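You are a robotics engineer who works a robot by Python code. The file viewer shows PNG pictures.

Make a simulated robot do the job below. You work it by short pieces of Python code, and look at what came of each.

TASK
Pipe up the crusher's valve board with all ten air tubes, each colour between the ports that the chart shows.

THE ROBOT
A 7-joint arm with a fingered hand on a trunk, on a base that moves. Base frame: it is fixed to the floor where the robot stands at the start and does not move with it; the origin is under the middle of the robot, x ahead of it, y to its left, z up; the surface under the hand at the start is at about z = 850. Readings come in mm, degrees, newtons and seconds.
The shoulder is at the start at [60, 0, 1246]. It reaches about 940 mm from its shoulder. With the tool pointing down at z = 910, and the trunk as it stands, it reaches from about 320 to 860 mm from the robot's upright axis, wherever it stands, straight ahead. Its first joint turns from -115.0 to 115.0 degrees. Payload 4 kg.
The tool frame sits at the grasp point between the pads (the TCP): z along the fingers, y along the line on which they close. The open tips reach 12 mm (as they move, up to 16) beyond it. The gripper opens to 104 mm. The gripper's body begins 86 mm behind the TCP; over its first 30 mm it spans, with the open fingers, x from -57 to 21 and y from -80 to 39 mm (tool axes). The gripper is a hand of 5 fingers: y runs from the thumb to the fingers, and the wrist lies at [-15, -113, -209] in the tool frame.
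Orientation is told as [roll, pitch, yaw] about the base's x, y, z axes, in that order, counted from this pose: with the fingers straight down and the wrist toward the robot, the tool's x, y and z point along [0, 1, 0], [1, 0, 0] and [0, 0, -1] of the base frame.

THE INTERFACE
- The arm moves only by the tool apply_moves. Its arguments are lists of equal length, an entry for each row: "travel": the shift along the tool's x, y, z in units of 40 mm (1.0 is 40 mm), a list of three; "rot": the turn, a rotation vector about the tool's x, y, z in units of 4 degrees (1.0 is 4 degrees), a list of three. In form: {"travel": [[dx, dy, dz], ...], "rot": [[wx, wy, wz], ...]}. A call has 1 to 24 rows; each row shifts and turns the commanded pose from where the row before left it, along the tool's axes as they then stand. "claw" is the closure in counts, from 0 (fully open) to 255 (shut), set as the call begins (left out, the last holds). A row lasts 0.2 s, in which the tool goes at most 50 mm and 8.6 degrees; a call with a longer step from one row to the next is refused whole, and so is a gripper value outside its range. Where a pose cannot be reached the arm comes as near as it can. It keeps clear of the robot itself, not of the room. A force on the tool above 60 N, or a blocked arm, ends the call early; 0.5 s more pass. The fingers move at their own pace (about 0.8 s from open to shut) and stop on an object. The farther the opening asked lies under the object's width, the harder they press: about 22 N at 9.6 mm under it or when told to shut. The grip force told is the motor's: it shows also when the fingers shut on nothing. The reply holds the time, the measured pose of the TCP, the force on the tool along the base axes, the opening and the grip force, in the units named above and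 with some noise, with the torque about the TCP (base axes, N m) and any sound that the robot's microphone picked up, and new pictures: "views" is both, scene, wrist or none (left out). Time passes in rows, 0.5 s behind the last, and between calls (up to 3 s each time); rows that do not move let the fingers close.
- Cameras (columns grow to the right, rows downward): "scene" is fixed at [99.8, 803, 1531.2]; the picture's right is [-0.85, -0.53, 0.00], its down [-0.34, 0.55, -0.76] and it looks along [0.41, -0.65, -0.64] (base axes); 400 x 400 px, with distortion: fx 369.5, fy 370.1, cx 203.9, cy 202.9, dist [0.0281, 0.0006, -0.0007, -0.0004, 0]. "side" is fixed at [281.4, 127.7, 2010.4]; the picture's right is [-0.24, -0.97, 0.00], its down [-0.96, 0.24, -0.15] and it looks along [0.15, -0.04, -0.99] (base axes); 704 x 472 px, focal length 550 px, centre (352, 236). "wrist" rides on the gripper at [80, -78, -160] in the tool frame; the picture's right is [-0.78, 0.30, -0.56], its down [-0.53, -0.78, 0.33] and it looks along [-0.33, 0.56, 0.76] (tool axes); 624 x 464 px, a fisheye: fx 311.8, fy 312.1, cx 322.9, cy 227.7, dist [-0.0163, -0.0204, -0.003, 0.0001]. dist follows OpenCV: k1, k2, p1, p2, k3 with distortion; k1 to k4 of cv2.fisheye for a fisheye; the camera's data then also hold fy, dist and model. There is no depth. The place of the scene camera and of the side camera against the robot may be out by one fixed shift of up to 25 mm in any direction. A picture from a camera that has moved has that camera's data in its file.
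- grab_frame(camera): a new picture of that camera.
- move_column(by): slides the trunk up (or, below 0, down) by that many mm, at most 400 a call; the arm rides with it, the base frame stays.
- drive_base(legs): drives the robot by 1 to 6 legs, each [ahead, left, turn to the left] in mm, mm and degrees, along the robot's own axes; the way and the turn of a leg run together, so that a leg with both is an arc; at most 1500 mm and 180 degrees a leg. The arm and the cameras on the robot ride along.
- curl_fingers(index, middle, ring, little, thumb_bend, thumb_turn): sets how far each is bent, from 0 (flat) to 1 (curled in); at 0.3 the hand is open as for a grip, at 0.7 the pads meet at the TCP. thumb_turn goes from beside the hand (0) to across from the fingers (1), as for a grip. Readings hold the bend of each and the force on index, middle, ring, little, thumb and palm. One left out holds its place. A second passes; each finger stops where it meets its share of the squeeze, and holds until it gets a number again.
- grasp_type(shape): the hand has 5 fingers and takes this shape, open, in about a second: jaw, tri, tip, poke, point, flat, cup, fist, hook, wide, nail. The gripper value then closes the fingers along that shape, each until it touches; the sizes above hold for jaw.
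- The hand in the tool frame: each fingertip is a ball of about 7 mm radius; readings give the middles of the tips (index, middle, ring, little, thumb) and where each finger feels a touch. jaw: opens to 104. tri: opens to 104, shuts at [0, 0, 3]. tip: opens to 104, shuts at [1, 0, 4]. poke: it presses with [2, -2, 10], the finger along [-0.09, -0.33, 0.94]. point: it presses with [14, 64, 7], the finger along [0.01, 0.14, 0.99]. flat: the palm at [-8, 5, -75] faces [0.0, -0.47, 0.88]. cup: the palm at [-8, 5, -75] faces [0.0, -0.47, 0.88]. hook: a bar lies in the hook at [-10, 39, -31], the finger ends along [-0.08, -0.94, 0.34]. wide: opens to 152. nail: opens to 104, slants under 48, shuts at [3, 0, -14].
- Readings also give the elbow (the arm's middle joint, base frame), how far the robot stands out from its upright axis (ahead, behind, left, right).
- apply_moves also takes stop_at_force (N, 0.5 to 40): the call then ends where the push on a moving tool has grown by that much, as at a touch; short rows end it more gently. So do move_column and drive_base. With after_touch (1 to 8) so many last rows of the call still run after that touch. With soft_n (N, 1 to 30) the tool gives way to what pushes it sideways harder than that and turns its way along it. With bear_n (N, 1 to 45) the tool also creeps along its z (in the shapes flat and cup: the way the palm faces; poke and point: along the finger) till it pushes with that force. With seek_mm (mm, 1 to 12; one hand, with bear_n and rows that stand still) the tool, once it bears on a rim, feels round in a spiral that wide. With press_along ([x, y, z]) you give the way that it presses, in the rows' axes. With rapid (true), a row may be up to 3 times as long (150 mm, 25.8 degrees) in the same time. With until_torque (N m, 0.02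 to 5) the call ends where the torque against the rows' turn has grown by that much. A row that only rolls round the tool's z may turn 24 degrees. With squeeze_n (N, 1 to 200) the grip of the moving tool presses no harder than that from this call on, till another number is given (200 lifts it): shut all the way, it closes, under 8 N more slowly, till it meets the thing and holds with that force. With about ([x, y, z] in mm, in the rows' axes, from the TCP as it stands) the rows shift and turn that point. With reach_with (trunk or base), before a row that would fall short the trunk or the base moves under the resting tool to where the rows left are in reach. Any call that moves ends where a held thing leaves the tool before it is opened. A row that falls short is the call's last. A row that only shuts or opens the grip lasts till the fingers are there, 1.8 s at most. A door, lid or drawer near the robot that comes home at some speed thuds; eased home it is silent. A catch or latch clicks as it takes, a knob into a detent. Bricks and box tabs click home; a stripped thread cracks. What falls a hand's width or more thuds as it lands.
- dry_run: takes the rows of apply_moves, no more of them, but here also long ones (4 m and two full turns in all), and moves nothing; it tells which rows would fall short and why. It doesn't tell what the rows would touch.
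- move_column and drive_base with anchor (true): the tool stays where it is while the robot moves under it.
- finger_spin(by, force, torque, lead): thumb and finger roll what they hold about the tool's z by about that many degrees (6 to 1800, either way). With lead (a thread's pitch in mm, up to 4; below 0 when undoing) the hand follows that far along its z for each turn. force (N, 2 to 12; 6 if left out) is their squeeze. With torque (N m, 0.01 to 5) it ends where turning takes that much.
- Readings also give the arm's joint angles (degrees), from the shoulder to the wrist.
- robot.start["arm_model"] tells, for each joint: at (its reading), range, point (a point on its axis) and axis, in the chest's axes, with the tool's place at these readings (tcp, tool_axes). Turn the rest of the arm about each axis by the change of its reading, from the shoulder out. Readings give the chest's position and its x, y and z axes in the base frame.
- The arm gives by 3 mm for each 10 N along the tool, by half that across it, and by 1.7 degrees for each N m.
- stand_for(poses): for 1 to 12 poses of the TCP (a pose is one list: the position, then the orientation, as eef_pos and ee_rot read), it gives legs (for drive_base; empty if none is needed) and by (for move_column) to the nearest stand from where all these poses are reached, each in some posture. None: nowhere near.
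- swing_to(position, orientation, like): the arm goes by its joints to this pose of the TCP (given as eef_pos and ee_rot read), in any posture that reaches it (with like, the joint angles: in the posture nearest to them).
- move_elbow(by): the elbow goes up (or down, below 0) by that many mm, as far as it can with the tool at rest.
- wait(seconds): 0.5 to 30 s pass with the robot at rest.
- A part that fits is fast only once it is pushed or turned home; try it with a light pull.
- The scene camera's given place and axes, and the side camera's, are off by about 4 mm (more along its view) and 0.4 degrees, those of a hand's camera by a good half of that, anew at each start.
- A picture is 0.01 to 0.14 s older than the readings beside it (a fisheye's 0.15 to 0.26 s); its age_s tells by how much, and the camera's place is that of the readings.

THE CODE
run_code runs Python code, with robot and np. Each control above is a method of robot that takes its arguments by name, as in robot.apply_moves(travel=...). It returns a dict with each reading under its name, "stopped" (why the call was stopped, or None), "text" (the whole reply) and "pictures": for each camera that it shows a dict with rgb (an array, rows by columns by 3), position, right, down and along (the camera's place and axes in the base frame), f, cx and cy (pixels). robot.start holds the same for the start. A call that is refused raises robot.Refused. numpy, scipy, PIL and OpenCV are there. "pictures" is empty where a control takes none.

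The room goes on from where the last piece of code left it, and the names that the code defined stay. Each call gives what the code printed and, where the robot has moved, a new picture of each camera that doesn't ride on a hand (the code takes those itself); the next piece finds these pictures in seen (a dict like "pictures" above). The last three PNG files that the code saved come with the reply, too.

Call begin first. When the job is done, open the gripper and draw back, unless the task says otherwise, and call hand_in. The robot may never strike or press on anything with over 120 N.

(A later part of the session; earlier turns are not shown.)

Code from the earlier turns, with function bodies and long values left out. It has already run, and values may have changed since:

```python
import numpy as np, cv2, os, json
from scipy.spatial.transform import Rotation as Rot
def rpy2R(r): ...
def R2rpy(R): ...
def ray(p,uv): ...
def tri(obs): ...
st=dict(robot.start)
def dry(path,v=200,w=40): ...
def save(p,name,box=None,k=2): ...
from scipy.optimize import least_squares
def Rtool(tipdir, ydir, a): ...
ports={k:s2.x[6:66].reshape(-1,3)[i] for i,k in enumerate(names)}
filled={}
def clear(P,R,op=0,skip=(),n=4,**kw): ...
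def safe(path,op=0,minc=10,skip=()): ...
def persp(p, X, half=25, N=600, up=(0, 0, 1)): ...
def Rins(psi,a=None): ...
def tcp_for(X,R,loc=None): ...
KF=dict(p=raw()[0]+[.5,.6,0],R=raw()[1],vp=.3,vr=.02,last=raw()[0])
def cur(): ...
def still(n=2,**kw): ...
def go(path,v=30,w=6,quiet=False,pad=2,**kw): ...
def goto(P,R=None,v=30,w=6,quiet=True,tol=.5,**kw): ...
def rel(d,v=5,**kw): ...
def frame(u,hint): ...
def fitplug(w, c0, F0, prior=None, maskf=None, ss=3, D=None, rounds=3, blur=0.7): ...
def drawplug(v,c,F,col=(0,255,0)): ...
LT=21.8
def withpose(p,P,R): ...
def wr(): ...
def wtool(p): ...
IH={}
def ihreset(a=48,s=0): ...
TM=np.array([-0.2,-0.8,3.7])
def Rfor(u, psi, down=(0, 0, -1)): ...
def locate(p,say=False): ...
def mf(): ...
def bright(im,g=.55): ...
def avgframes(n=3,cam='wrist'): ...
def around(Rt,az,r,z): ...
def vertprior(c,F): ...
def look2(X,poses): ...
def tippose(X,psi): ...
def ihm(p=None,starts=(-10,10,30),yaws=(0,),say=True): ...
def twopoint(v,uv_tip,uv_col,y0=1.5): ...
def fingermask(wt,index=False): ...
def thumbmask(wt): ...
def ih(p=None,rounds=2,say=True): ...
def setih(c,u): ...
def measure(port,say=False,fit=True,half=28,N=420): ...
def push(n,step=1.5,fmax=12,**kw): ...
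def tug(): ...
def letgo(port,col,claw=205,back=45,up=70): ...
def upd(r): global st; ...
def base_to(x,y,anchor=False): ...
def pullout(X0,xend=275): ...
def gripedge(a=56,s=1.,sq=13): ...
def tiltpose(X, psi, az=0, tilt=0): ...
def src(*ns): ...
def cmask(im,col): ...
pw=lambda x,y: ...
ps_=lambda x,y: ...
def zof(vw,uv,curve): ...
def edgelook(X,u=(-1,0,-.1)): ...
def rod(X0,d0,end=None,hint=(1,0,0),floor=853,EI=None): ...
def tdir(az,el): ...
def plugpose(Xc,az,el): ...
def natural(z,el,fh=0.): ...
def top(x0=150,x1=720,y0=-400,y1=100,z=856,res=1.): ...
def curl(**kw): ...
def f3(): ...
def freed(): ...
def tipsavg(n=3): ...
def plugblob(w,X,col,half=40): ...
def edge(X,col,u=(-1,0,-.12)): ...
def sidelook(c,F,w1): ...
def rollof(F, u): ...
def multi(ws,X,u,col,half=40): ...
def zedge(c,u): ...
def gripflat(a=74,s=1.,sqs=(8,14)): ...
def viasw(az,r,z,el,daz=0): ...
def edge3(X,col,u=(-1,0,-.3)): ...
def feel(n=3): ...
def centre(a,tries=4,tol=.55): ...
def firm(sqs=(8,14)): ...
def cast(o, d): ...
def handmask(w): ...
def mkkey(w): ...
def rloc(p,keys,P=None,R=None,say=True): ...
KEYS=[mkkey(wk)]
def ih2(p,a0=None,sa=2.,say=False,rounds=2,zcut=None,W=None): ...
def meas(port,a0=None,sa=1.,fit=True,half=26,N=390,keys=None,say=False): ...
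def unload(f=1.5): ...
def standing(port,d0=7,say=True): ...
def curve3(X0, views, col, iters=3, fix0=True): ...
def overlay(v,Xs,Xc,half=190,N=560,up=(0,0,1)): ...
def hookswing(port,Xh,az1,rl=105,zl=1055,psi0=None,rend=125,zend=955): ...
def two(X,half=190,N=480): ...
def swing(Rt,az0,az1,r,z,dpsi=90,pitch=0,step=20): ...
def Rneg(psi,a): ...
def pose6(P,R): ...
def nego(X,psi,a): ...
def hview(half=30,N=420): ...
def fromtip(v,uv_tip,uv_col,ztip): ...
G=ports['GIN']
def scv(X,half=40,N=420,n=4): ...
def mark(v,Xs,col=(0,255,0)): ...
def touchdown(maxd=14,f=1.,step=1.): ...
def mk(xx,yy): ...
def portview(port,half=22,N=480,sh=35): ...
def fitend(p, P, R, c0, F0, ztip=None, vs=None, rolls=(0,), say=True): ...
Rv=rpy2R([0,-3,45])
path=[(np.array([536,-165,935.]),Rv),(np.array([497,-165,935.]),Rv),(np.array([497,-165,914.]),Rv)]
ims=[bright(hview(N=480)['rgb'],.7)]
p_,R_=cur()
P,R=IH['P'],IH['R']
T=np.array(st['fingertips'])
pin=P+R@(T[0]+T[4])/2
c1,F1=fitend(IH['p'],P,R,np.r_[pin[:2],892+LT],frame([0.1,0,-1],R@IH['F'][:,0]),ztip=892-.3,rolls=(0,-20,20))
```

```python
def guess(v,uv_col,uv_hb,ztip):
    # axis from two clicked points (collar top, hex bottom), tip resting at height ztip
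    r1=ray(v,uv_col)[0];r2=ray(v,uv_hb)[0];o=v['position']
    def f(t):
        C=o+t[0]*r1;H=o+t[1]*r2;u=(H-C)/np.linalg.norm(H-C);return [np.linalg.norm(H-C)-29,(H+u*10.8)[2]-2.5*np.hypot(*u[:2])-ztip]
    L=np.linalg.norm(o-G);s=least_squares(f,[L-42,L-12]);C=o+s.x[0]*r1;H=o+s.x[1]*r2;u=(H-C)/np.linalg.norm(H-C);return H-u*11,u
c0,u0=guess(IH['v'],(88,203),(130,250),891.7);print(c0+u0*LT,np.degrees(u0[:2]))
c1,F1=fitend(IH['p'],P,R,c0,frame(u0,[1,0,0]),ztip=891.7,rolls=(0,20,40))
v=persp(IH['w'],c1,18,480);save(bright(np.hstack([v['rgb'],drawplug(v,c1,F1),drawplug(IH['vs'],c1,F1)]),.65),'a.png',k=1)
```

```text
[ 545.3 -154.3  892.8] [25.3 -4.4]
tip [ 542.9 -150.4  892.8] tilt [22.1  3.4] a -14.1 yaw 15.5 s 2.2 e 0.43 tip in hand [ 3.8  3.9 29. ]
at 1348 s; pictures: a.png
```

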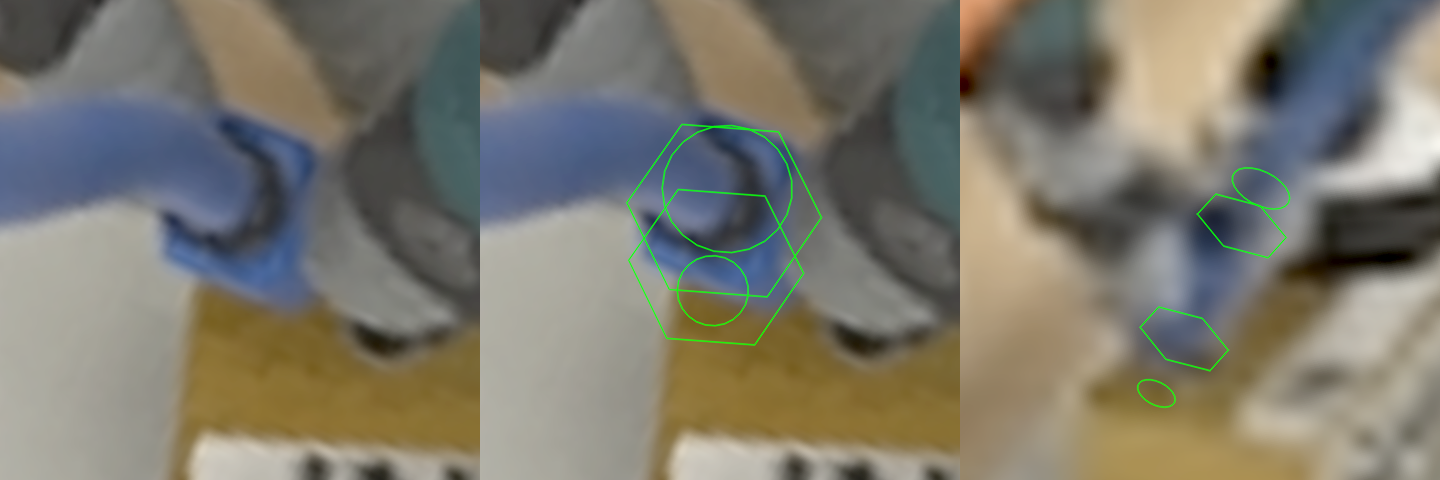

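```python
rel([0,0,8],v=3,quiet=True)
u=np.array([-.60,.30,.745]);u/=np.linalg.norm(u);PN=np.array([4.9,-.2,3.3]);setih(PN+u*6.2,u)
P,R=tippose(G+[0,0,8],45);print(R2rpy(R),clear(*tippose(G+[0,0,-5],45)))
if safe([(P,R)],minc=3):
    go([(P,R)],v=3,w=2,quiet=True,stop_at_force=3);still(3);f3();im=portview('GIN');P,R=IH['P'],IH['R'];c1,F1=P+R@IH['c'],R@IH['F'];print(P+R@IH['tip']-G)
    v=persp(IH['w'],c1,18,480);save(bright(np.hstack([v['rgb'],drawplug(v,c1,F1),drawplug(IH['vs'],c1,F1)]),.65),'a.png',k=1);print(v['right'],v['down'],v['along'])
```

```text
[38.8 17.4 45. ] [(3.6, 'mid', 'gauge'), (12.6, 'thumb', 'dial'), (13.8, 'index', 'gauge'), (15.6, 'palm', 'chart')]
bend [0.67, 0.72, 0.68] ff [6.0, 0.2, 6.1] tips [[9.8, 10.7, 3.8], [-9.5, 0.5, 2.9], [1.5, -9.5, 2.7]] ['touch: [[8.9, 6.0, 3.4], -, -, -, [2.8, -4.6, 2.6]]'] F [-1.0, 0.4, -1.9]
[-1.7  1.1  7.9]
[ 1.   0.3 -0. ] [ 0.3 -0.9 -0.2] [-0.1  0.2 -1. ]
at 1355 s; pictures: scene, side, a.png
```

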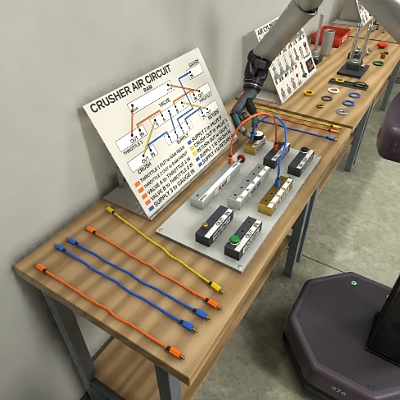

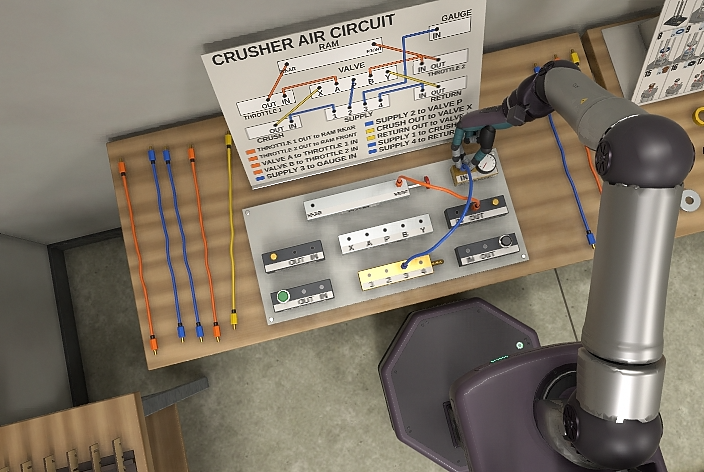

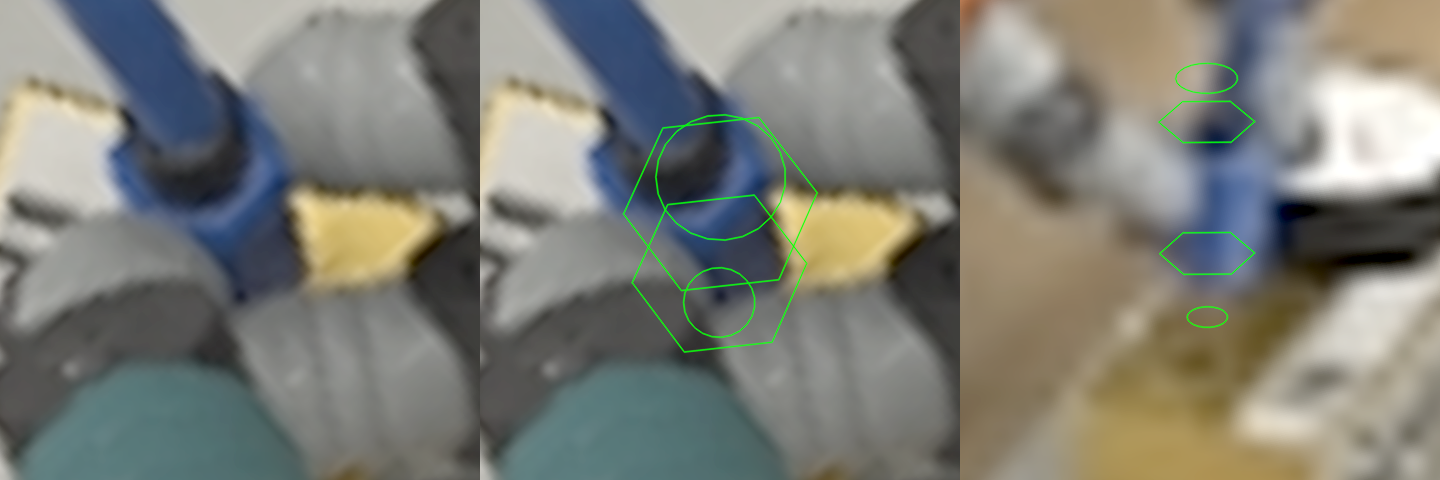

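```python
def step(d,pad=3,**kw):
    R=cur()[1];d=np.array(d,float);r=upd(robot.apply_moves(travel=[(R.T@d/40).tolist()]+[[0,0,0]]*pad,rot=[[0,0,0]]*(pad+1),**kw));KF['p']=KF['p']+d;return r
def hexgrid(sp,rmax):
    P=[(sp*(i+j/2),sp*j*.866) for i in range(-6,7) for j in range(-6,7)];P=[p for p in P if np.hypot(*p)<=rmax+1e-6];return sorted(P,key=lambda p:(round(np.hypot(*p),1),np.arctan2(p[1],p[0])))
def search(pts,zref=None,f=1.2,drop=1.8,maxd=14):
    # touches relative to the present pose; ends sunk in the hole (True) or lifted (False)
    pos=np.zeros(3);Z=[];f0=mf()[2]
    for xy in pts:
        d=np.r_[np.array(xy)-pos[:2],0];step(d,pad=0);pos+=d
        while True:
            dz=-.7 if Z or zref is not None else -1.;step([0,0,dz]);pos[2]+=dz;F_=mf()[2]-f0
            if F_>f or pos[2]<-maxd: break
        z=pos[2]+(F_-f)*.45;Z.append(z);ref=zref if zref is not None else np.median(Z);print('(%.1f,%.1f) %.1f'%(xy[0],xy[1],z),end=' | ')
        if st['finger forces'][4]<1.5: print('grip lost');return False
        if z<ref-drop: print();SR.update(pos=pos,Z=Z);return True
        up=max(ref,z)+1.6-pos[2];step([0,0,up],pad=0);pos[2]+=up
    print();SR.update(pos=pos,Z=Z);return False
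SR={}
step([3.5,-3,0]);print(mf())
ok=search([(0,5.5)]+hexgrid(1.7,3.5));print(ok,mf());f3()
save(portview('GIN'),'a.png',k=1)
```

```text
[-0.1  0.1 -0.3]
!! 1365.6 [0.5, 0.2, 0.3] stopped in row 1: the held thing left the tool; the commanded pose is now the measured one
(0.0,5.5) -15.3 | grip lost
False [ 0.3 -0.   0.2]
bend [0.7, 0.73, 0.73] ff [0.0, 0.0, 0.0] tips [[8.8, 6.0, 3.3], [-10.0, -2.0, 0.4], [1.2, -1.6, 1.1]] [] F [-0.3, 0.7, -1.0]
at 1371 s; pictures: scene, side, a.png
```

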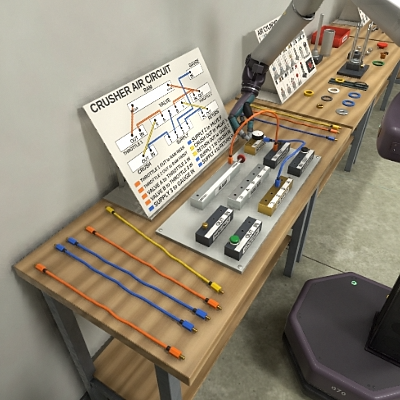

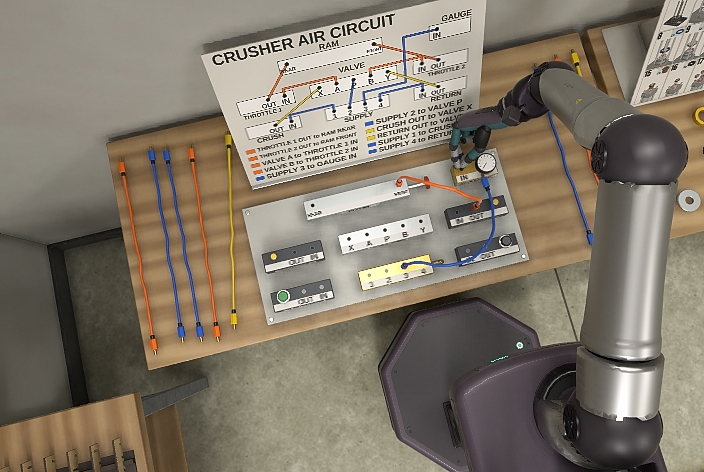

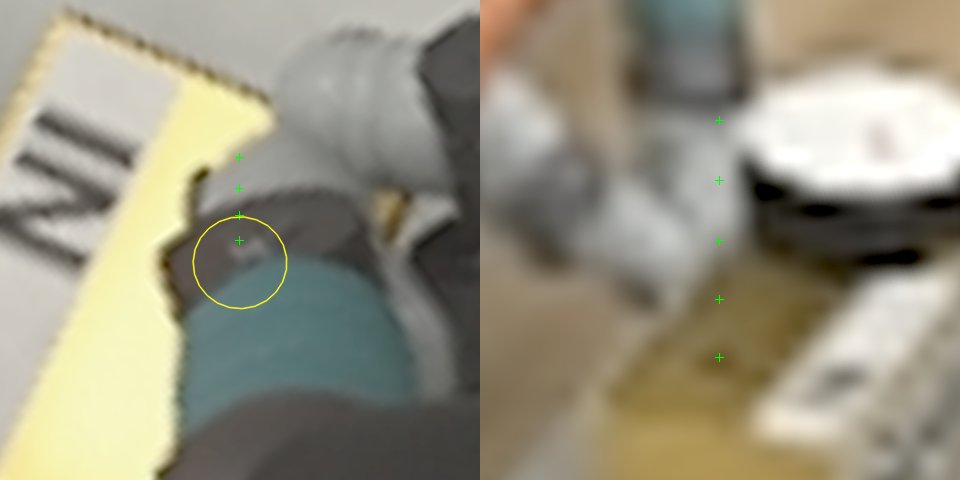

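```python
IH['held']=False;still(5,claw=200,squeeze_n=20);f3();rel([0,0,60],v=15,quiet=True)
R=rpy2R([0,0,100]);path=[([520,-230,1020],rpy2R([10,0,70])),([500,-290,960],R)]
if safe(path,op=10): go(path,quiet=True);still(2)
p=avgframes(2);P,R=locate(p,True);wa=withpose(p,P,R);save(wa,'w.png',k=1.5);save(two([480,-190,920],110,520),'a.png',k=1)
```

```text
bend [0.61, 0.61, 0.62] ff [0.0, 0.0, 0.0] tips [[8.8, 17.9, 4.3], [-9.1, 17.9, 4.3], [-0.4, -18.7, 3.3]] [] F [0.0, -0.6, 0.1]
locate [-2.   2.9 -0.5] [-0.01, 0.05, 0.01] {'T2IN': 1.6, 'RIN': 0.1, 'ROUT': 0.1}
at 1378 s; pictures: scene, side, w.png, a.png
```

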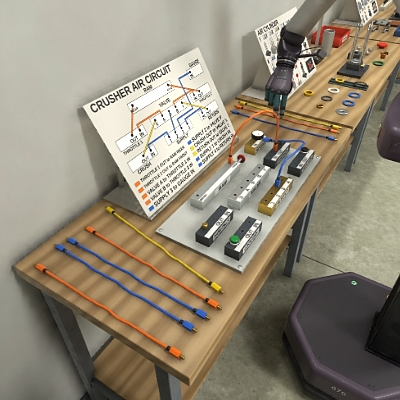

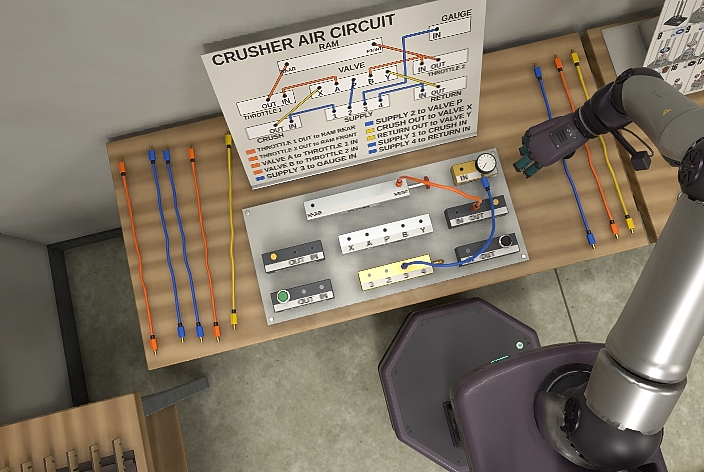

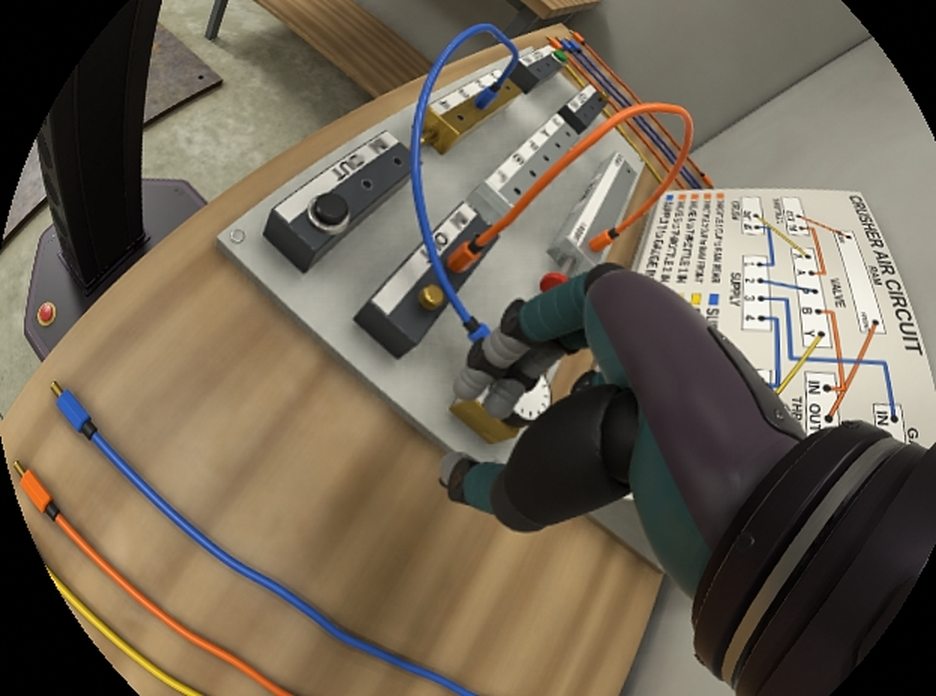

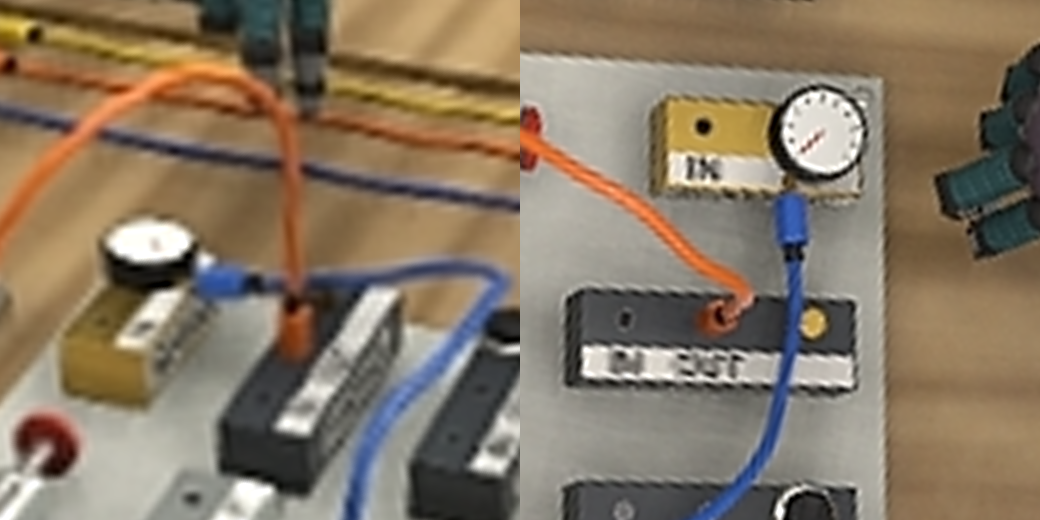

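```python
ws=[]
for P,R in [([545,-285,965],rpy2R([0,0,100])),([520,-290,925],rpy2R([0,22,110])),([470,-300,940],rpy2R([-15,10,75]))]:
    if not safe([(P,R)],op=10,minc=8): continue
    goto(P,R,v=15);still(1);p=avgframes(2);P,R=locate(p,True);ws.append(withpose(p,P,R))
save(bright(np.hstack([persp(w,[500,-200,900],50,450)['rgb'] for w in ws]),.8),'a.png',k=1)
```

```text
locate [-1.   0.8  1.5] [0.08, -0.01, 0.04] {'GIN': 0.1, 'T2IN': 1.3, 'RIN': 0.6, 'ROUT': 0.2}
locate [-0.9  0.3  1.1] [0.03, 0.0, -0.09] {'Y': 1.4, 'T2IN': 1.5, 'S4': 0.8, 'RIN': 0.3, 'ROUT': 0.6}
locate [-1.2  1.2  0.6] [-0.06, -0.07, -0.03] {'GIN': 0.2, 'Y': 0.5, 'T2IN': 0.2, 'RIN': 0.2, 'ROUT': 0.2}
at 1384 s; pictures: scene, side, a.png
```

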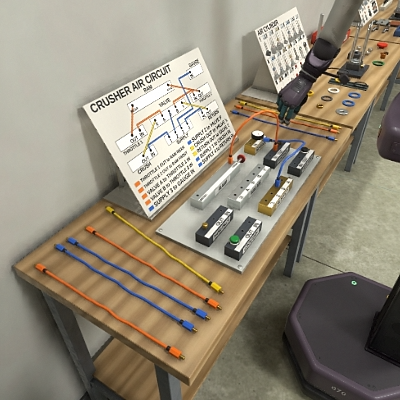

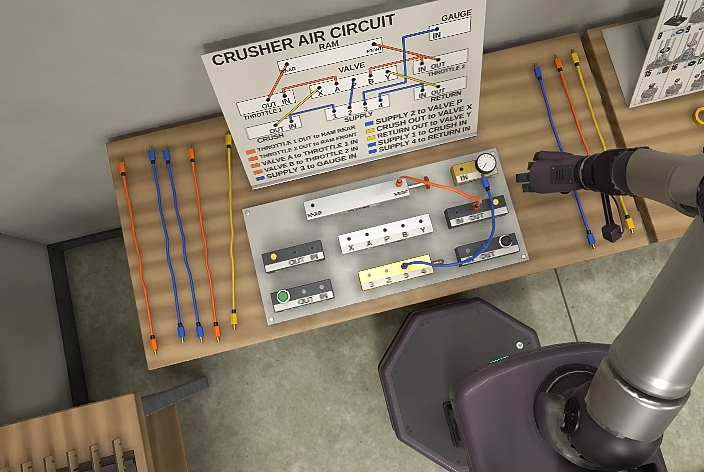

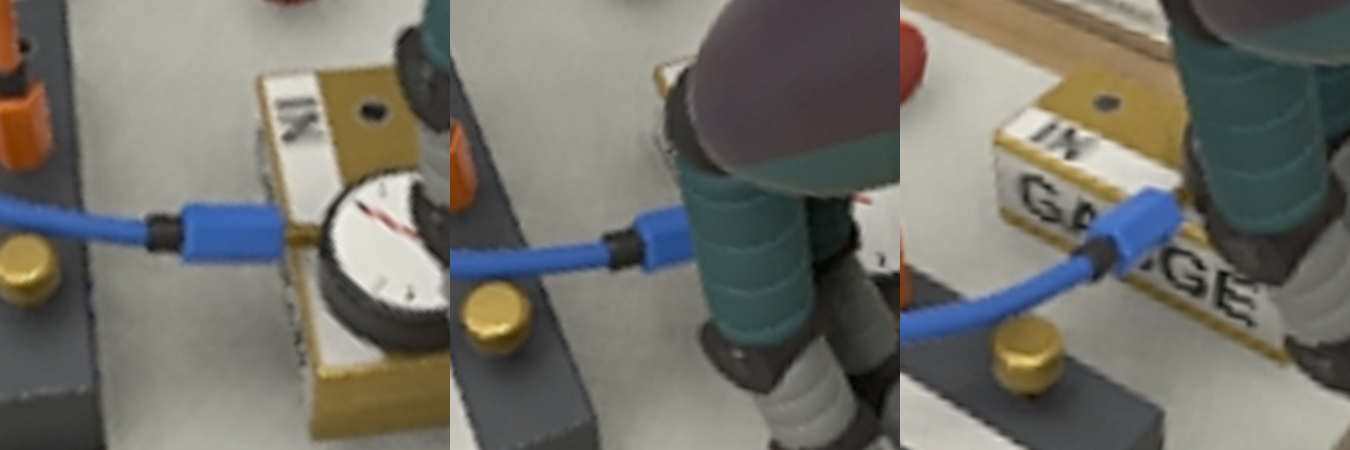

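```python
X,F,ims=multi([ws[0],ws[2]],[502,-201,900],[1,0,-.15],'b',half=25);save(np.hstack(ims),'a.png',k=1.2)
print(tri([(persp(w,[500,-200,900],50,450),uv) for w,uv in zip(ws,[(163,232),(174,248),(200,258)])]),X-F[:,2]*14.5)
u=F[:,2];res=[]
for a in (45,55,65):
  for ph in range(0,91,15):
    for s_ in (1,4):
        y=np.array([0,-np.cos(np.radians(ph)),-np.sin(np.radians(ph))]);R=Rtool(u,y,a);P=tcp_for(X-u*s_,R,TM);cl=clear(P,R,op=6,n=3);res.append((cl[0][0],a,ph,s_,cl))
for r in sorted(res,reverse=True)[:10]: print(r)
for a in (45,55,62):
    for psi in (150,170): R=Rins(psi,a);print(a,psi,clear(tcp_for(G+[0,0,LT+2-6],R,TM),R,n=3))
```

```text
multi [ 501.7 -201.1  897.4] u [ 99.   -2.8 -13.9] px [0.2 0.2] rolls [ 6. 18.] e [0.35, 0.34]
(array([ 486.4, -203.3,  903. ]), [2.808575615744967, 2.0506002619981847, 2.5773882866351174]) [ 487.3 -200.7  899.5]
(5.6, 65, 0, 4, [(5.6, 'index', 'gauge'), (8.5, 'index', 'dial'), (11.1, 'thumb', 'gauge')])
(5.2, 55, 0, 4, [(5.2, 'curl', 'k2'), (6.9, 'index', 'gauge'), (6.9, 'thumb', 'P_T2OUT')])
(4.6, 55, 0, 1, [(4.6, 'index', 'gauge'), (4.8, 'curl', 'k2'), (6.1, 'index', 'dial')])
(3.9, 65, 15, 4, [(3.9, 'index', 'gauge'), (8.4, 'curl', 'k2'), (9.1, 'index', 'dial')])
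(3.7, 65, 30, 4, [(3.7, 'index', 'gauge'), (4.7, 'mid', 't2'), (5.2, 'curl', 'k2')])
(3.2, 65, 0, 1, [(3.2, 'index', 'gauge'), (5.5, 'index', 'dial'), (8.2, 'thumb', 'gauge')])
(1.1, 55, 15, 4, [(1.1, 'curl', 'k2'), (5.0, 'index', 'gauge'), (6.8, 'mid', 't2')])
(1.0, 65, 15, 1, [(1.0, 'index', 'gauge'), (6.1, 'index', 'dial'), (8.0, 'curl', 'k2')])
(0.8, 55, 15, 1, [(0.8, 'curl', 'k2'), (2.2, 'index', 'gauge'), (6.7, 'index', 'dial')])
(0.7, 65, 45, 4, [(0.7, 'curl', 't2'), (1.3, 'mid', 't2'), (2.7, 'curl', 'k2')])
45 150 [(4.6, 'index', 'gauge'), (8.5, 'thumb', 'dial'), (11.1, 'thumb', 'gauge')]
45 170 [(4.6, 'index', 'gauge'), (10.7, 'index', 'dial'), (11.1, 'thumb', 'gauge')]
55 150 [(3.6, 'index', 'gauge'), (5.8, 'thumb', 'dial'), (11.0, 'thumb', 'gauge')]
55 170 [(3.6, 'index', 'gauge'), (8.0, 'thumb', 'dial'), (8.5, 'index', 'dial')]
62 150 [(3.1, 'index', 'gauge'), (3.5, 'thumb', 'dial'), (10.9, 'thumb', 'gauge')]
62 170 [(3.1, 'index', 'gauge'), (5.0, 'thumb', 'dial'), (6.9, 'index', 'dial')]
at 1384 s; pictures: a.png
```

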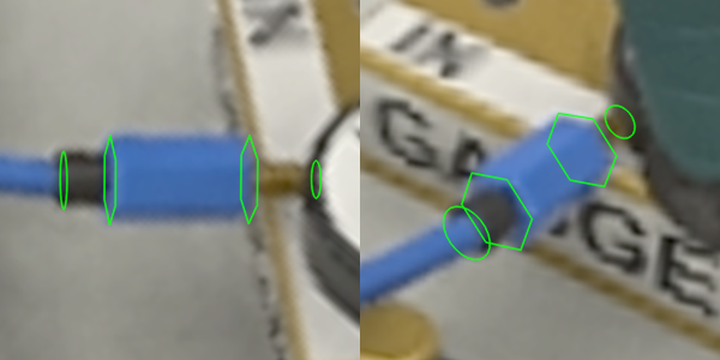

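```python
Xg=X+[0,0,.7];ug=F[:,2].copy()
def gp(ph,a,s_): R=Rtool(ug,[0,-np.cos(np.radians(ph)),-np.sin(np.radians(ph))],a);return tcp_for(Xg-ug*s_,R,TM),R
P,R=gp(22,66,3);print(R2rpy(R),clear(P,R,op=6))
Ri=Rins(165,62);Pi=tcp_for(G+[0,0,30],Ri,TM)
mid=Rot.from_matrix([R,Ri]).mean().as_matrix()
print(robot.stand_for(poses=[pose6(P,R),pose6(P+[0,0,60],mid),pose6(Pi,Ri)])['text'][:100])
for via in (rpy2R([0,0,0]),rpy2R([0,0,179])):
    path=[([460,-330,1020],rpy2R([0,0,60])),([460,-330,1050],via),(P+[0,-60,100],R),(P,R)]
    print(dry(path)[:250].split('\n')[0]);print(dry(path+[(P+[0,-10,60],mid),(Pi,Ri)])[:250].split('\n')[0])
print(st['joint angles'],st['elbow'])
```

```text
[ 15.4  21.4 -94.8] [(2.7, 'index', 'gauge'), (7.9, 'curl', 'k2'), (8.3, 'index', 'dial'), (8.8, 'mid', 't2')]
legs: [[75.0, 0.0, 0.0]]
by: 0.0
every row is in reach
every row is in reach
every row is in reach
every row is in reach
[24.6, 46.2, -6.6, 112.1, -111.2, -37.4, 7.8] [307.2, -275.3, 1486.7]
at 1384 s; pictures: scene, side
```

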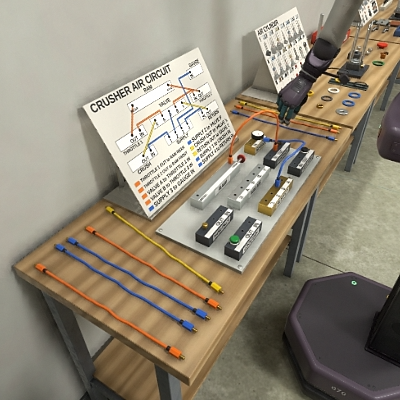

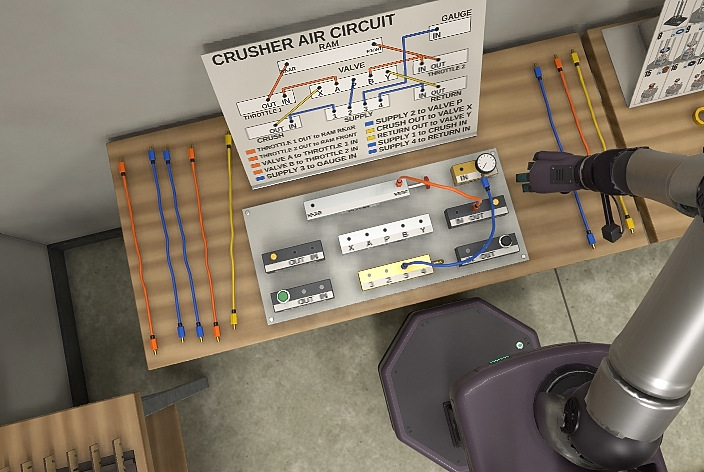

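```python
Pg,Rg=gp(22,66,3)
path=[([460,-330,1020],rpy2R([0,0,60])),([460,-330,1050],rpy2R([0,0,0])),([470,-330,1040],rpy2R([0,10,-80])),(Pg-Rg[:,2]*80+[0,-40,0],Rg),(Pg-Rg[:,2]*22,Rg)]
if safe(path,op=8,minc=5):
    go(path[:4],quiet=True,claw=210);r=go(path[4:],v=8,quiet=True,stop_at_force=3);goto(*path[4]);print(mf(),st['joint angles'])
    p=avgframes(2);P,R=locate(p,True);w=withpose(p,P,R);off=cur()[0]-P
    c,F,e=fitplug(w,Xg,frame(ug,F[:,0]),rounds=2,prior=lambda c,F:np.r_[(c[2]-Xg[2])/.5,(F[:,2]-ug)/.05]);print(c,F[:,2]*100,e,rollof(F,F[:,2])[0])
    save(np.hstack([bright(drawplug(persp(w,c,35,420),c,F),.7),two([480,-190,960],150,420)]),'a.png',k=1)
```

```text
[-0.1  0.1  0.4] [-20.6, 49.8, -23.4, 118.5, -6.0, 4.9, 114.6]
locate [-0.8  1.  -0.1] [-0.03, 0.08, 0.09] {'GIN': 0.1, 'T2IN': 0.4, 'RIN': 0.2, 'ROUT': 0.3}
[ 502.7 -201.9  898.7] [99.4  0.5 10.5] 0.7238443534374811 15.35905660851246
at 1397 s; pictures: scene, side, a.png
```

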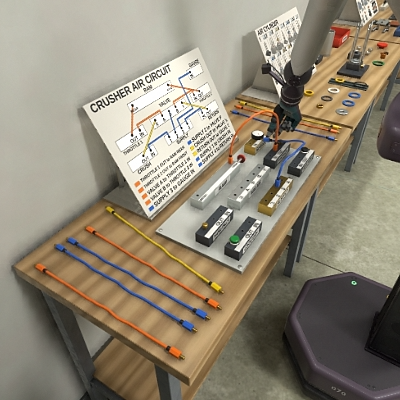

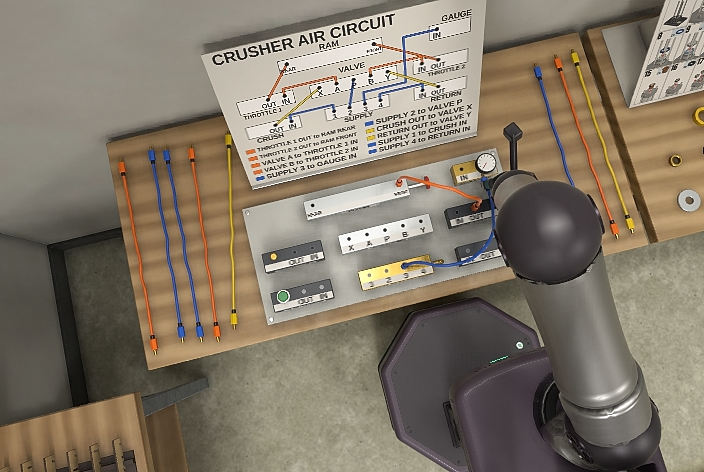

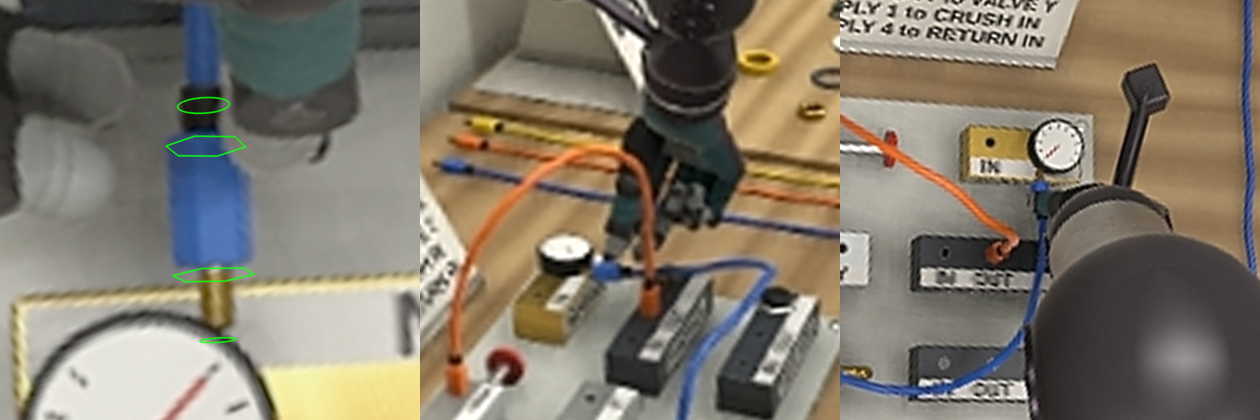

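```python
Xg=np.array([501.2,-201.7,898.4]);Pg,Rg=gp(22,66,2.5)
r=go([(Pg+off,Rg)],v=3,quiet=True,stop_at_force=3);goto(Pg+off,Rg,v=1,tol=.4);f3();ihreset(66,2.5);IH['F']=Rg.T@frame(ug,F[:,0]);ims=[ih()]
still(7,claw=255,squeeze_n=3);O,Ff=feel();nz=np.array([-np.cos(np.radians(66)),0,np.sin(np.radians(66))]);print(O@nz,Ff);f3();ims.append(ih());IH['held']=True
save(bright(np.hstack(ims),.7),'a.png',k=1)
```

```text
bend [0.63, 0.63, 0.63] ff [0.1, 0.1, 0.1] tips [[7.5, 15.8, 3.6], [-9.3, 16.5, 4.5], [-0.3, -17.9, 3.7]] [] F [0.7, -0.1, 0.1]
inhand a 72.3 yaw -3.1 s 4.6 c [ 4.2 -0.9  5. ] tip [24.9 -2.1 11.6] e 0.63
[ 3.3 -3.9  0.2] [1.8 2.4 4.4]
bend [0.66, 0.67, 0.67] ff [1.9, 2.5, 4.7] tips [[8.7, 10.4, 4.0], [-7.9, 9.7, 5.8], [0.5, -13.3, 2.4]] ['touch: [[7.6, 7.2, 7.1], [-7.4, 5.1, 1.9], -, -, [0.2, -6.8, 2.7]]'] F [0.5, 0.3, 0.1]
inhand a 87.1 yaw -10.3 s 6.7 c [ 6.4 -2.3  3.7] tip [27.8 -6.2  4.8] e 0.67
at 1403 s; pictures: scene, side, a.png
```

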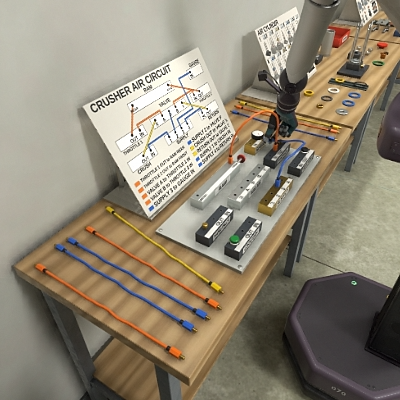

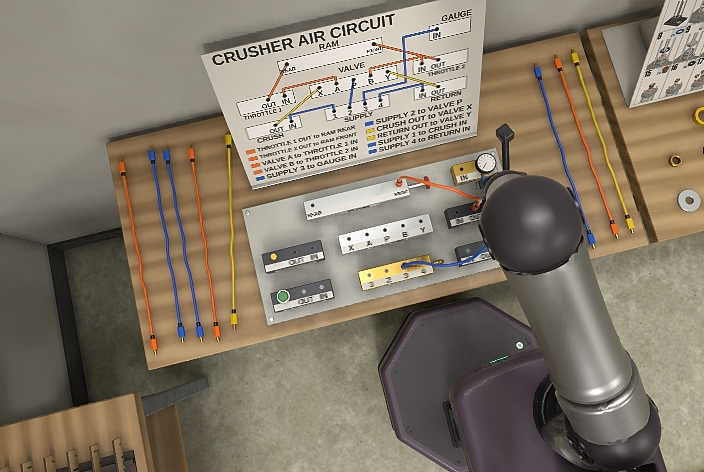

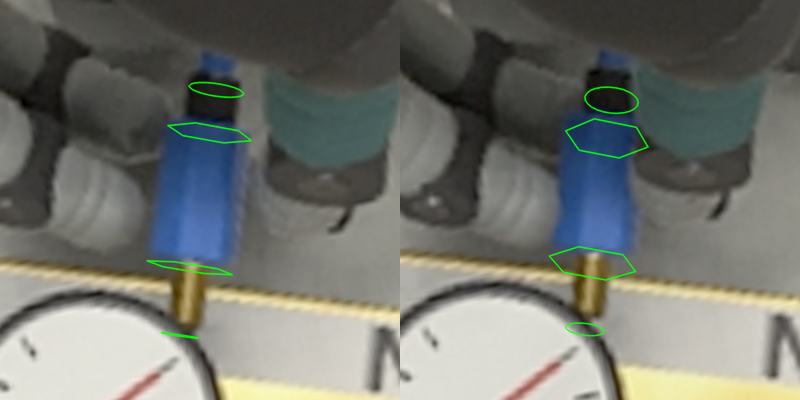

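```python
still(4,claw=255,squeeze_n=8);f3();still(4,claw=255,squeeze_n=13);f3()
p_,R_=cur();go([(p_+[-4,0,3],R_),(p_+[-4,-5,40],R_)],v=5,quiet=True,stop_at_force=4);f3()
ihreset(65,2.5);ih2(avgframes(2),65,3);print(IH['a'],IH['yaw'],IH['s'],IH['e']);ims=[drawplug(persp(wtool(IH['p']),IH['c'],30,400),IH['c'],IH['F'])]
Ri=Rfor(IH['u'],168);mid=Rot.from_matrix([R_,Ri]).mean().as_matrix()
path=[([515,-195,960],mid),tippose(G+[0,0,55],168)]
if min(st['finger forces'][0],st['finger forces'][1])>3 and safe(path,minc=6):
    go(path,v=6,w=3,quiet=True,stop_at_force=4);still(2);f3();print(mf(),st['joint angles'])
    p=avgframes(2);ih2(p,IH['a'],3);print(IH['a'],IH['yaw'],IH['s'],IH['e']);P,R=locate(p,True);wk2=withpose(p,P,R);ims.append(drawplug(persp(wtool(IH['p']),IH['c'],30,400,up=R.T@[0,0,1]),IH['c'],IH['F']));save(wk2,'w.png',k=1.4)
save(bright(np.hstack(ims),.7),'a.png',k=1)
```

```text
bend [0.67, 0.67, 0.68] ff [3.6, 4.0, 8.7] tips [[8.7, 10.4, 4.0], [-8.2, 10.2, 4.8], [0.3, -11.8, 3.6]] ['touch: [[7.7, 6.6, 6.2], [-6.8, 6.2, 2.0], -, -, [1.1, -6.9, 3.7]]'] F [0.3, 0.8, 0.4]
bend [0.67, 0.68, 0.68] ff [5.7, 6.0, 12.6] tips [[8.7, 10.4, 4.0], [-8.2, 10.2, 4.8], [-0.5, -11.8, 3.5]] ['touch: [[6.6, 8.4, 6.1], [-7.4, 5.7, 2.8], -, -, [1.3, -6.6, 2.4]]'] F [0.3, 0.0, -0.5]
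bend [0.66, 0.68, 0.68] ff [5.7, 6.0, 12.5] tips [[8.7, 10.4, 4.0], [-8.5, 10.2, 4.2], [0.7, -11.6, 2.6]] ['touch: [[7.7, 7.3, 6.1], [-8.9, 5.8, 2.7], -, -, [1.0, -5.9, 3.1]]'] F [0.2, 0.8, 0.1]
67.83236923312646 -3.9097587065842934 3.5573436925512323 0.6829779079599732
bend [0.67, 0.67, 0.68] ff [5.7, 8.1, 13.3] tips [[8.6, 10.5, 4.6], [-8.0, 10.8, 5.0], [0.2, -11.3, 3.0]] ['touch: [[8.0, 6.5, 6.2], [-6.9, 5.9, 3.6], -, -, [0.0, -6.3, 3.3]]'] F [1.0, 0.8, -0.3]
[ 0.   0.1 -0.2] [23.1, 77.9, 3.8, 60.1, 38.6, 105.9, 135.7]
66.82032484480065 -6.465269183290328 3.4495093147198146 0.1622176403896773
locate: few ports 1
at 1416 s; pictures: scene, side, w.png, a.png
```

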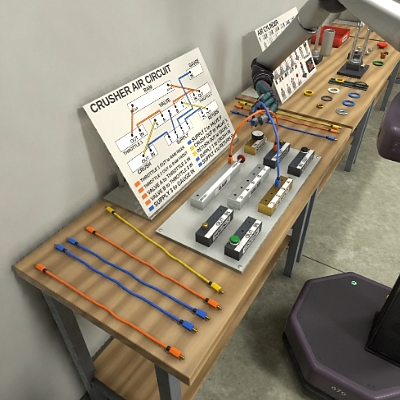

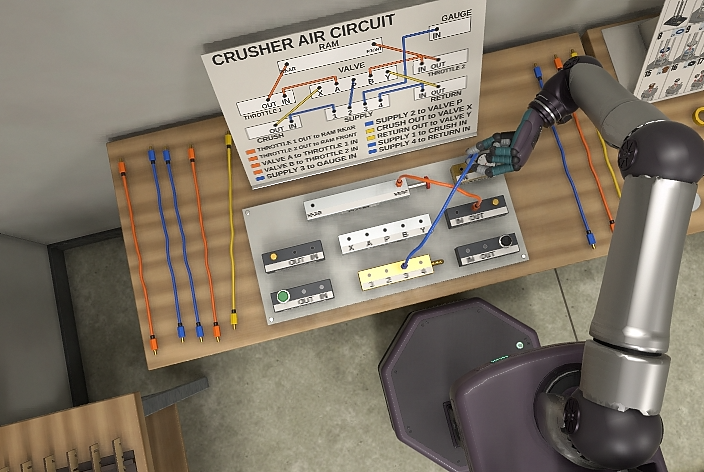

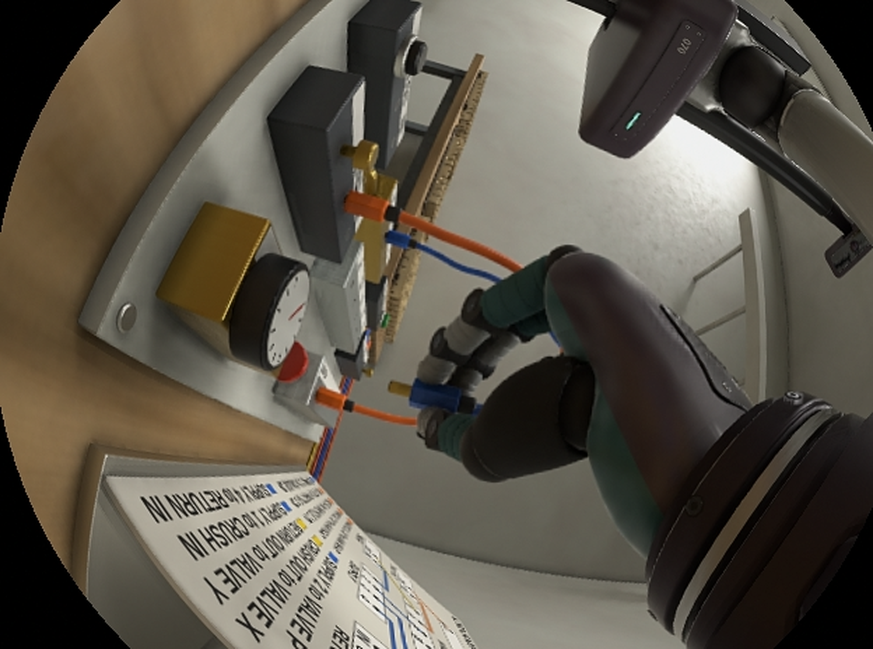

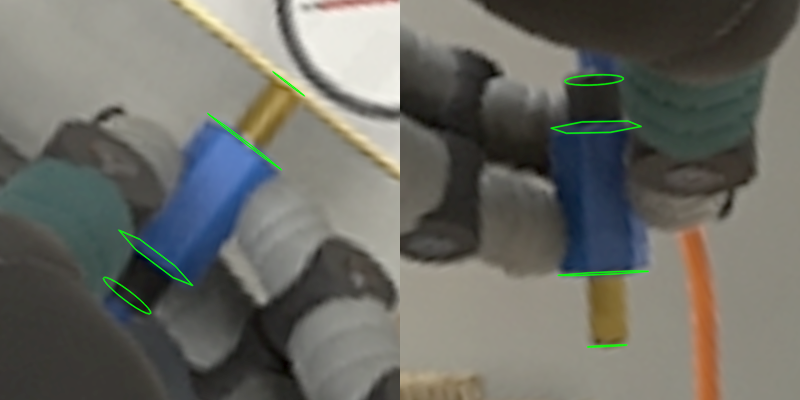

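```python
print(clear(*tippose(G+[0,0,-7],168)))
P,R=tippose(G+[0,0,112],168)
if safe([(P,R)]):
    go([(P,R)],v=8,quiet=True,stop_at_force=3);goto(P,R);still(2);p=avgframes(3);P1,R1=locate(p,True);wk2=withpose(p,P1,R1);KEYS=[mkkey(wk2),KEYS[0]];print(len(KEYS[0]['X']));f3()
    off=cur()[0]-P1;dR=R1@cur()[1].T;P,R=tippose(G+[0,0,12],168)
    go([(P+off,dR.T@R)],v=8,quiet=True,stop_at_force=3);goto(P+off,dR.T@R);still(3);im=meas('GIN',IH['a'],2,say=True);f3()
    a_=IH['p']['rgb'].copy();w=withpose(IH['p'],IH['P'],IH['R'])
    for k in filled: a_=drawplug(dict(w,rgb=a_),ports[k]+[0,0,11],frame([0,0,-1],[1,0,0]))
    save(np.hstack([cv2.resize(im,(464,464)),a_]),'a.png',k=1.25)
```

```text
[(0.6, 'thumb', 'dial'), (4.8, 'index', 'gauge'), (7.3, 'index', 'dial'), (10.0, 'thumb', 'gauge')]
locate [-0.9 -0.   0.5] [-0.33, 0.03, -0.13] {'GIN': 0.3, 'Y': 0.3, 'T2IN': 0.3, 'RIN': 0.1, 'ROUT': 0.1}
147
bend [0.67, 0.68, 0.68] ff [6.6, 6.7, 12.9] tips [[9.0, 11.6, 2.7], [-8.1, 8.5, 5.2], [1.3, -11.6, 2.8]] ['touch: [[8.0, 6.7, 5.9], [-6.4, 4.3, 2.0], -, -, [0.4, -6.3, 2.8]]'] F [-0.3, -0.6, -0.2]
rloc [-0.9  0.9  2.8] [-0.13, 0.06, 0.36] n 22 near 1 med px 0.20
a 67.1 yaw -5.5 s 3.1 e 0.21 | tip-port [-0.2  1.4 14.7] tilt [-1.   0.1] F [-0.6  0.1  0.2]
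bend [0.67, 0.68, 0.68] ff [5.7, 8.1, 13.2] tips [[9.0, 11.6, 2.7], [-8.8, 8.9, 5.2], [0.0, -11.0, 2.3]] ['touch: [[7.8, 6.0, 5.9], [-6.9, 6.1, 1.7], -, -, [2.3, -5.9, 2.5]]'] F [-0.7, -0.2, -0.7]
at 1427 s; pictures: scene, side, a.png
```

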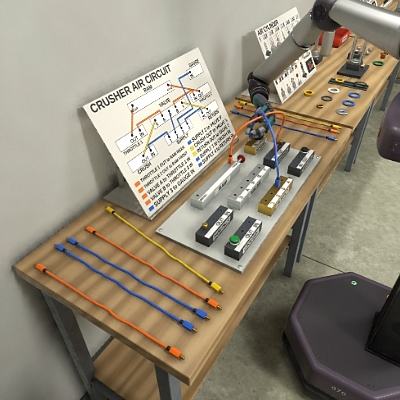

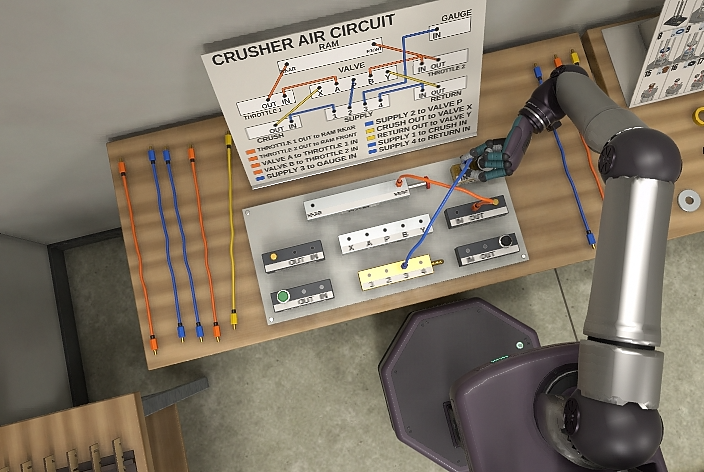

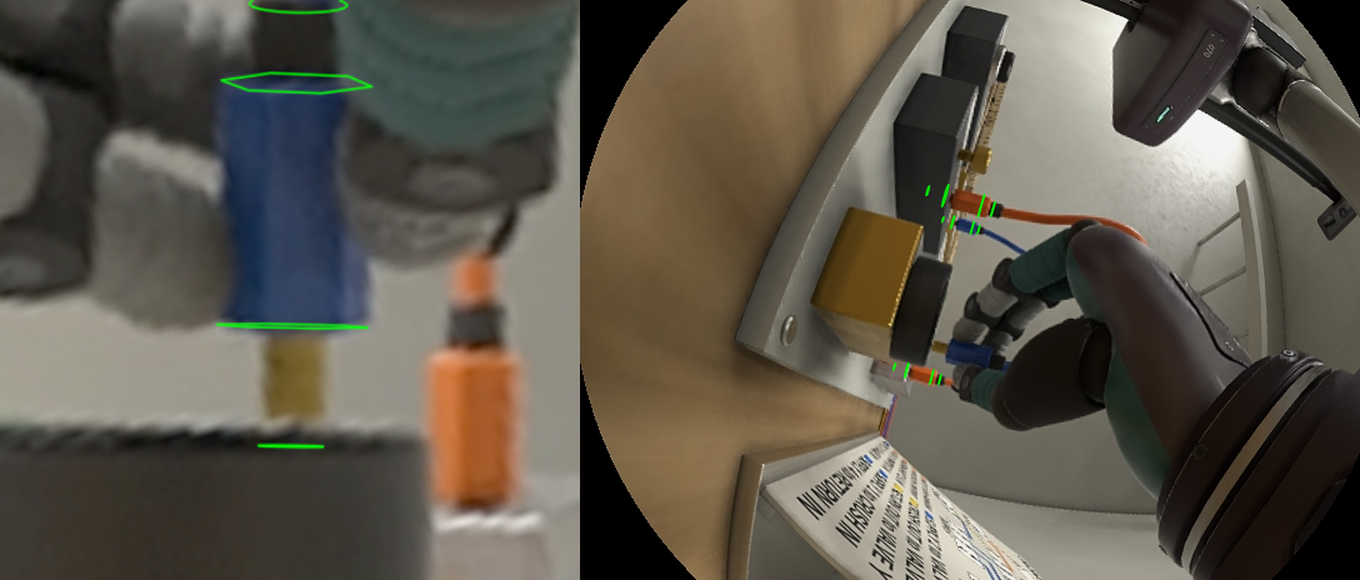

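```python
P,R=tippose(G+[0,0,4],168);goto(P+off,dR.T@R,v=3,tol=.3);still(3)
def search(pts,zref=None,f=1.2,drop=1.6,maxd=12):
    pos=np.zeros(3);Z=[];f0=mf()[2]
    for xy in pts:
        d=np.r_[np.array(xy)-pos[:2],0];step(d,pad=0);pos+=d
        while True:
            dz=-.8;r=step([0,0,dz]);pos[2]+=dz;F_=mf()[2]-f0
            if r['stopped']: return False
            if F_>f or pos[2]<-maxd: break
        z=pos[2]+(F_-f)*.45;Z.append(z);ref=zref if zref is not None else Z[0];print('(%.1f,%.1f) %.1f'%(xy[0],xy[1],z),end=' | ')
        if z<ref-drop: print();SR.update(pos=pos,Z=Z);return True
        up=max(ref,z)+1.8-pos[2];step([0,0,up],pad=0);pos[2]+=up
    print();SR.update(pos=pos,Z=Z);return False
ok=search([(0,6)]+hexgrid(1.6,3.3));print(ok,mf());f3()
save(np.hstack([bright(persp(wr(),G+[0,0,22],28,420)['rgb'],.7),bright(mark(scv(G+[0,0,20]),[G,G+[0,0,40]]),.8)]),'a.png',k=1)
```

```text
(0.0,6.0) -5.6 | (0.0,0.0) -7.7 | 
True [-1.2 -0.9  2.3]
bend [0.67, 0.68, 0.68] ff [7.7, 5.6, 11.8] tips [[7.9, 11.5, 4.4], [-8.1, 8.9, 3.6], [-1.0, -10.6, 3.3]] ['touch: [[6.7, 6.0, 4.8], [-7.9, 5.3, 1.3], -, -, [0.7, -4.3, 1.8]]'] F [-0.9, 0.0, 1.4]
at 1443 s; pictures: scene, side, a.png
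```

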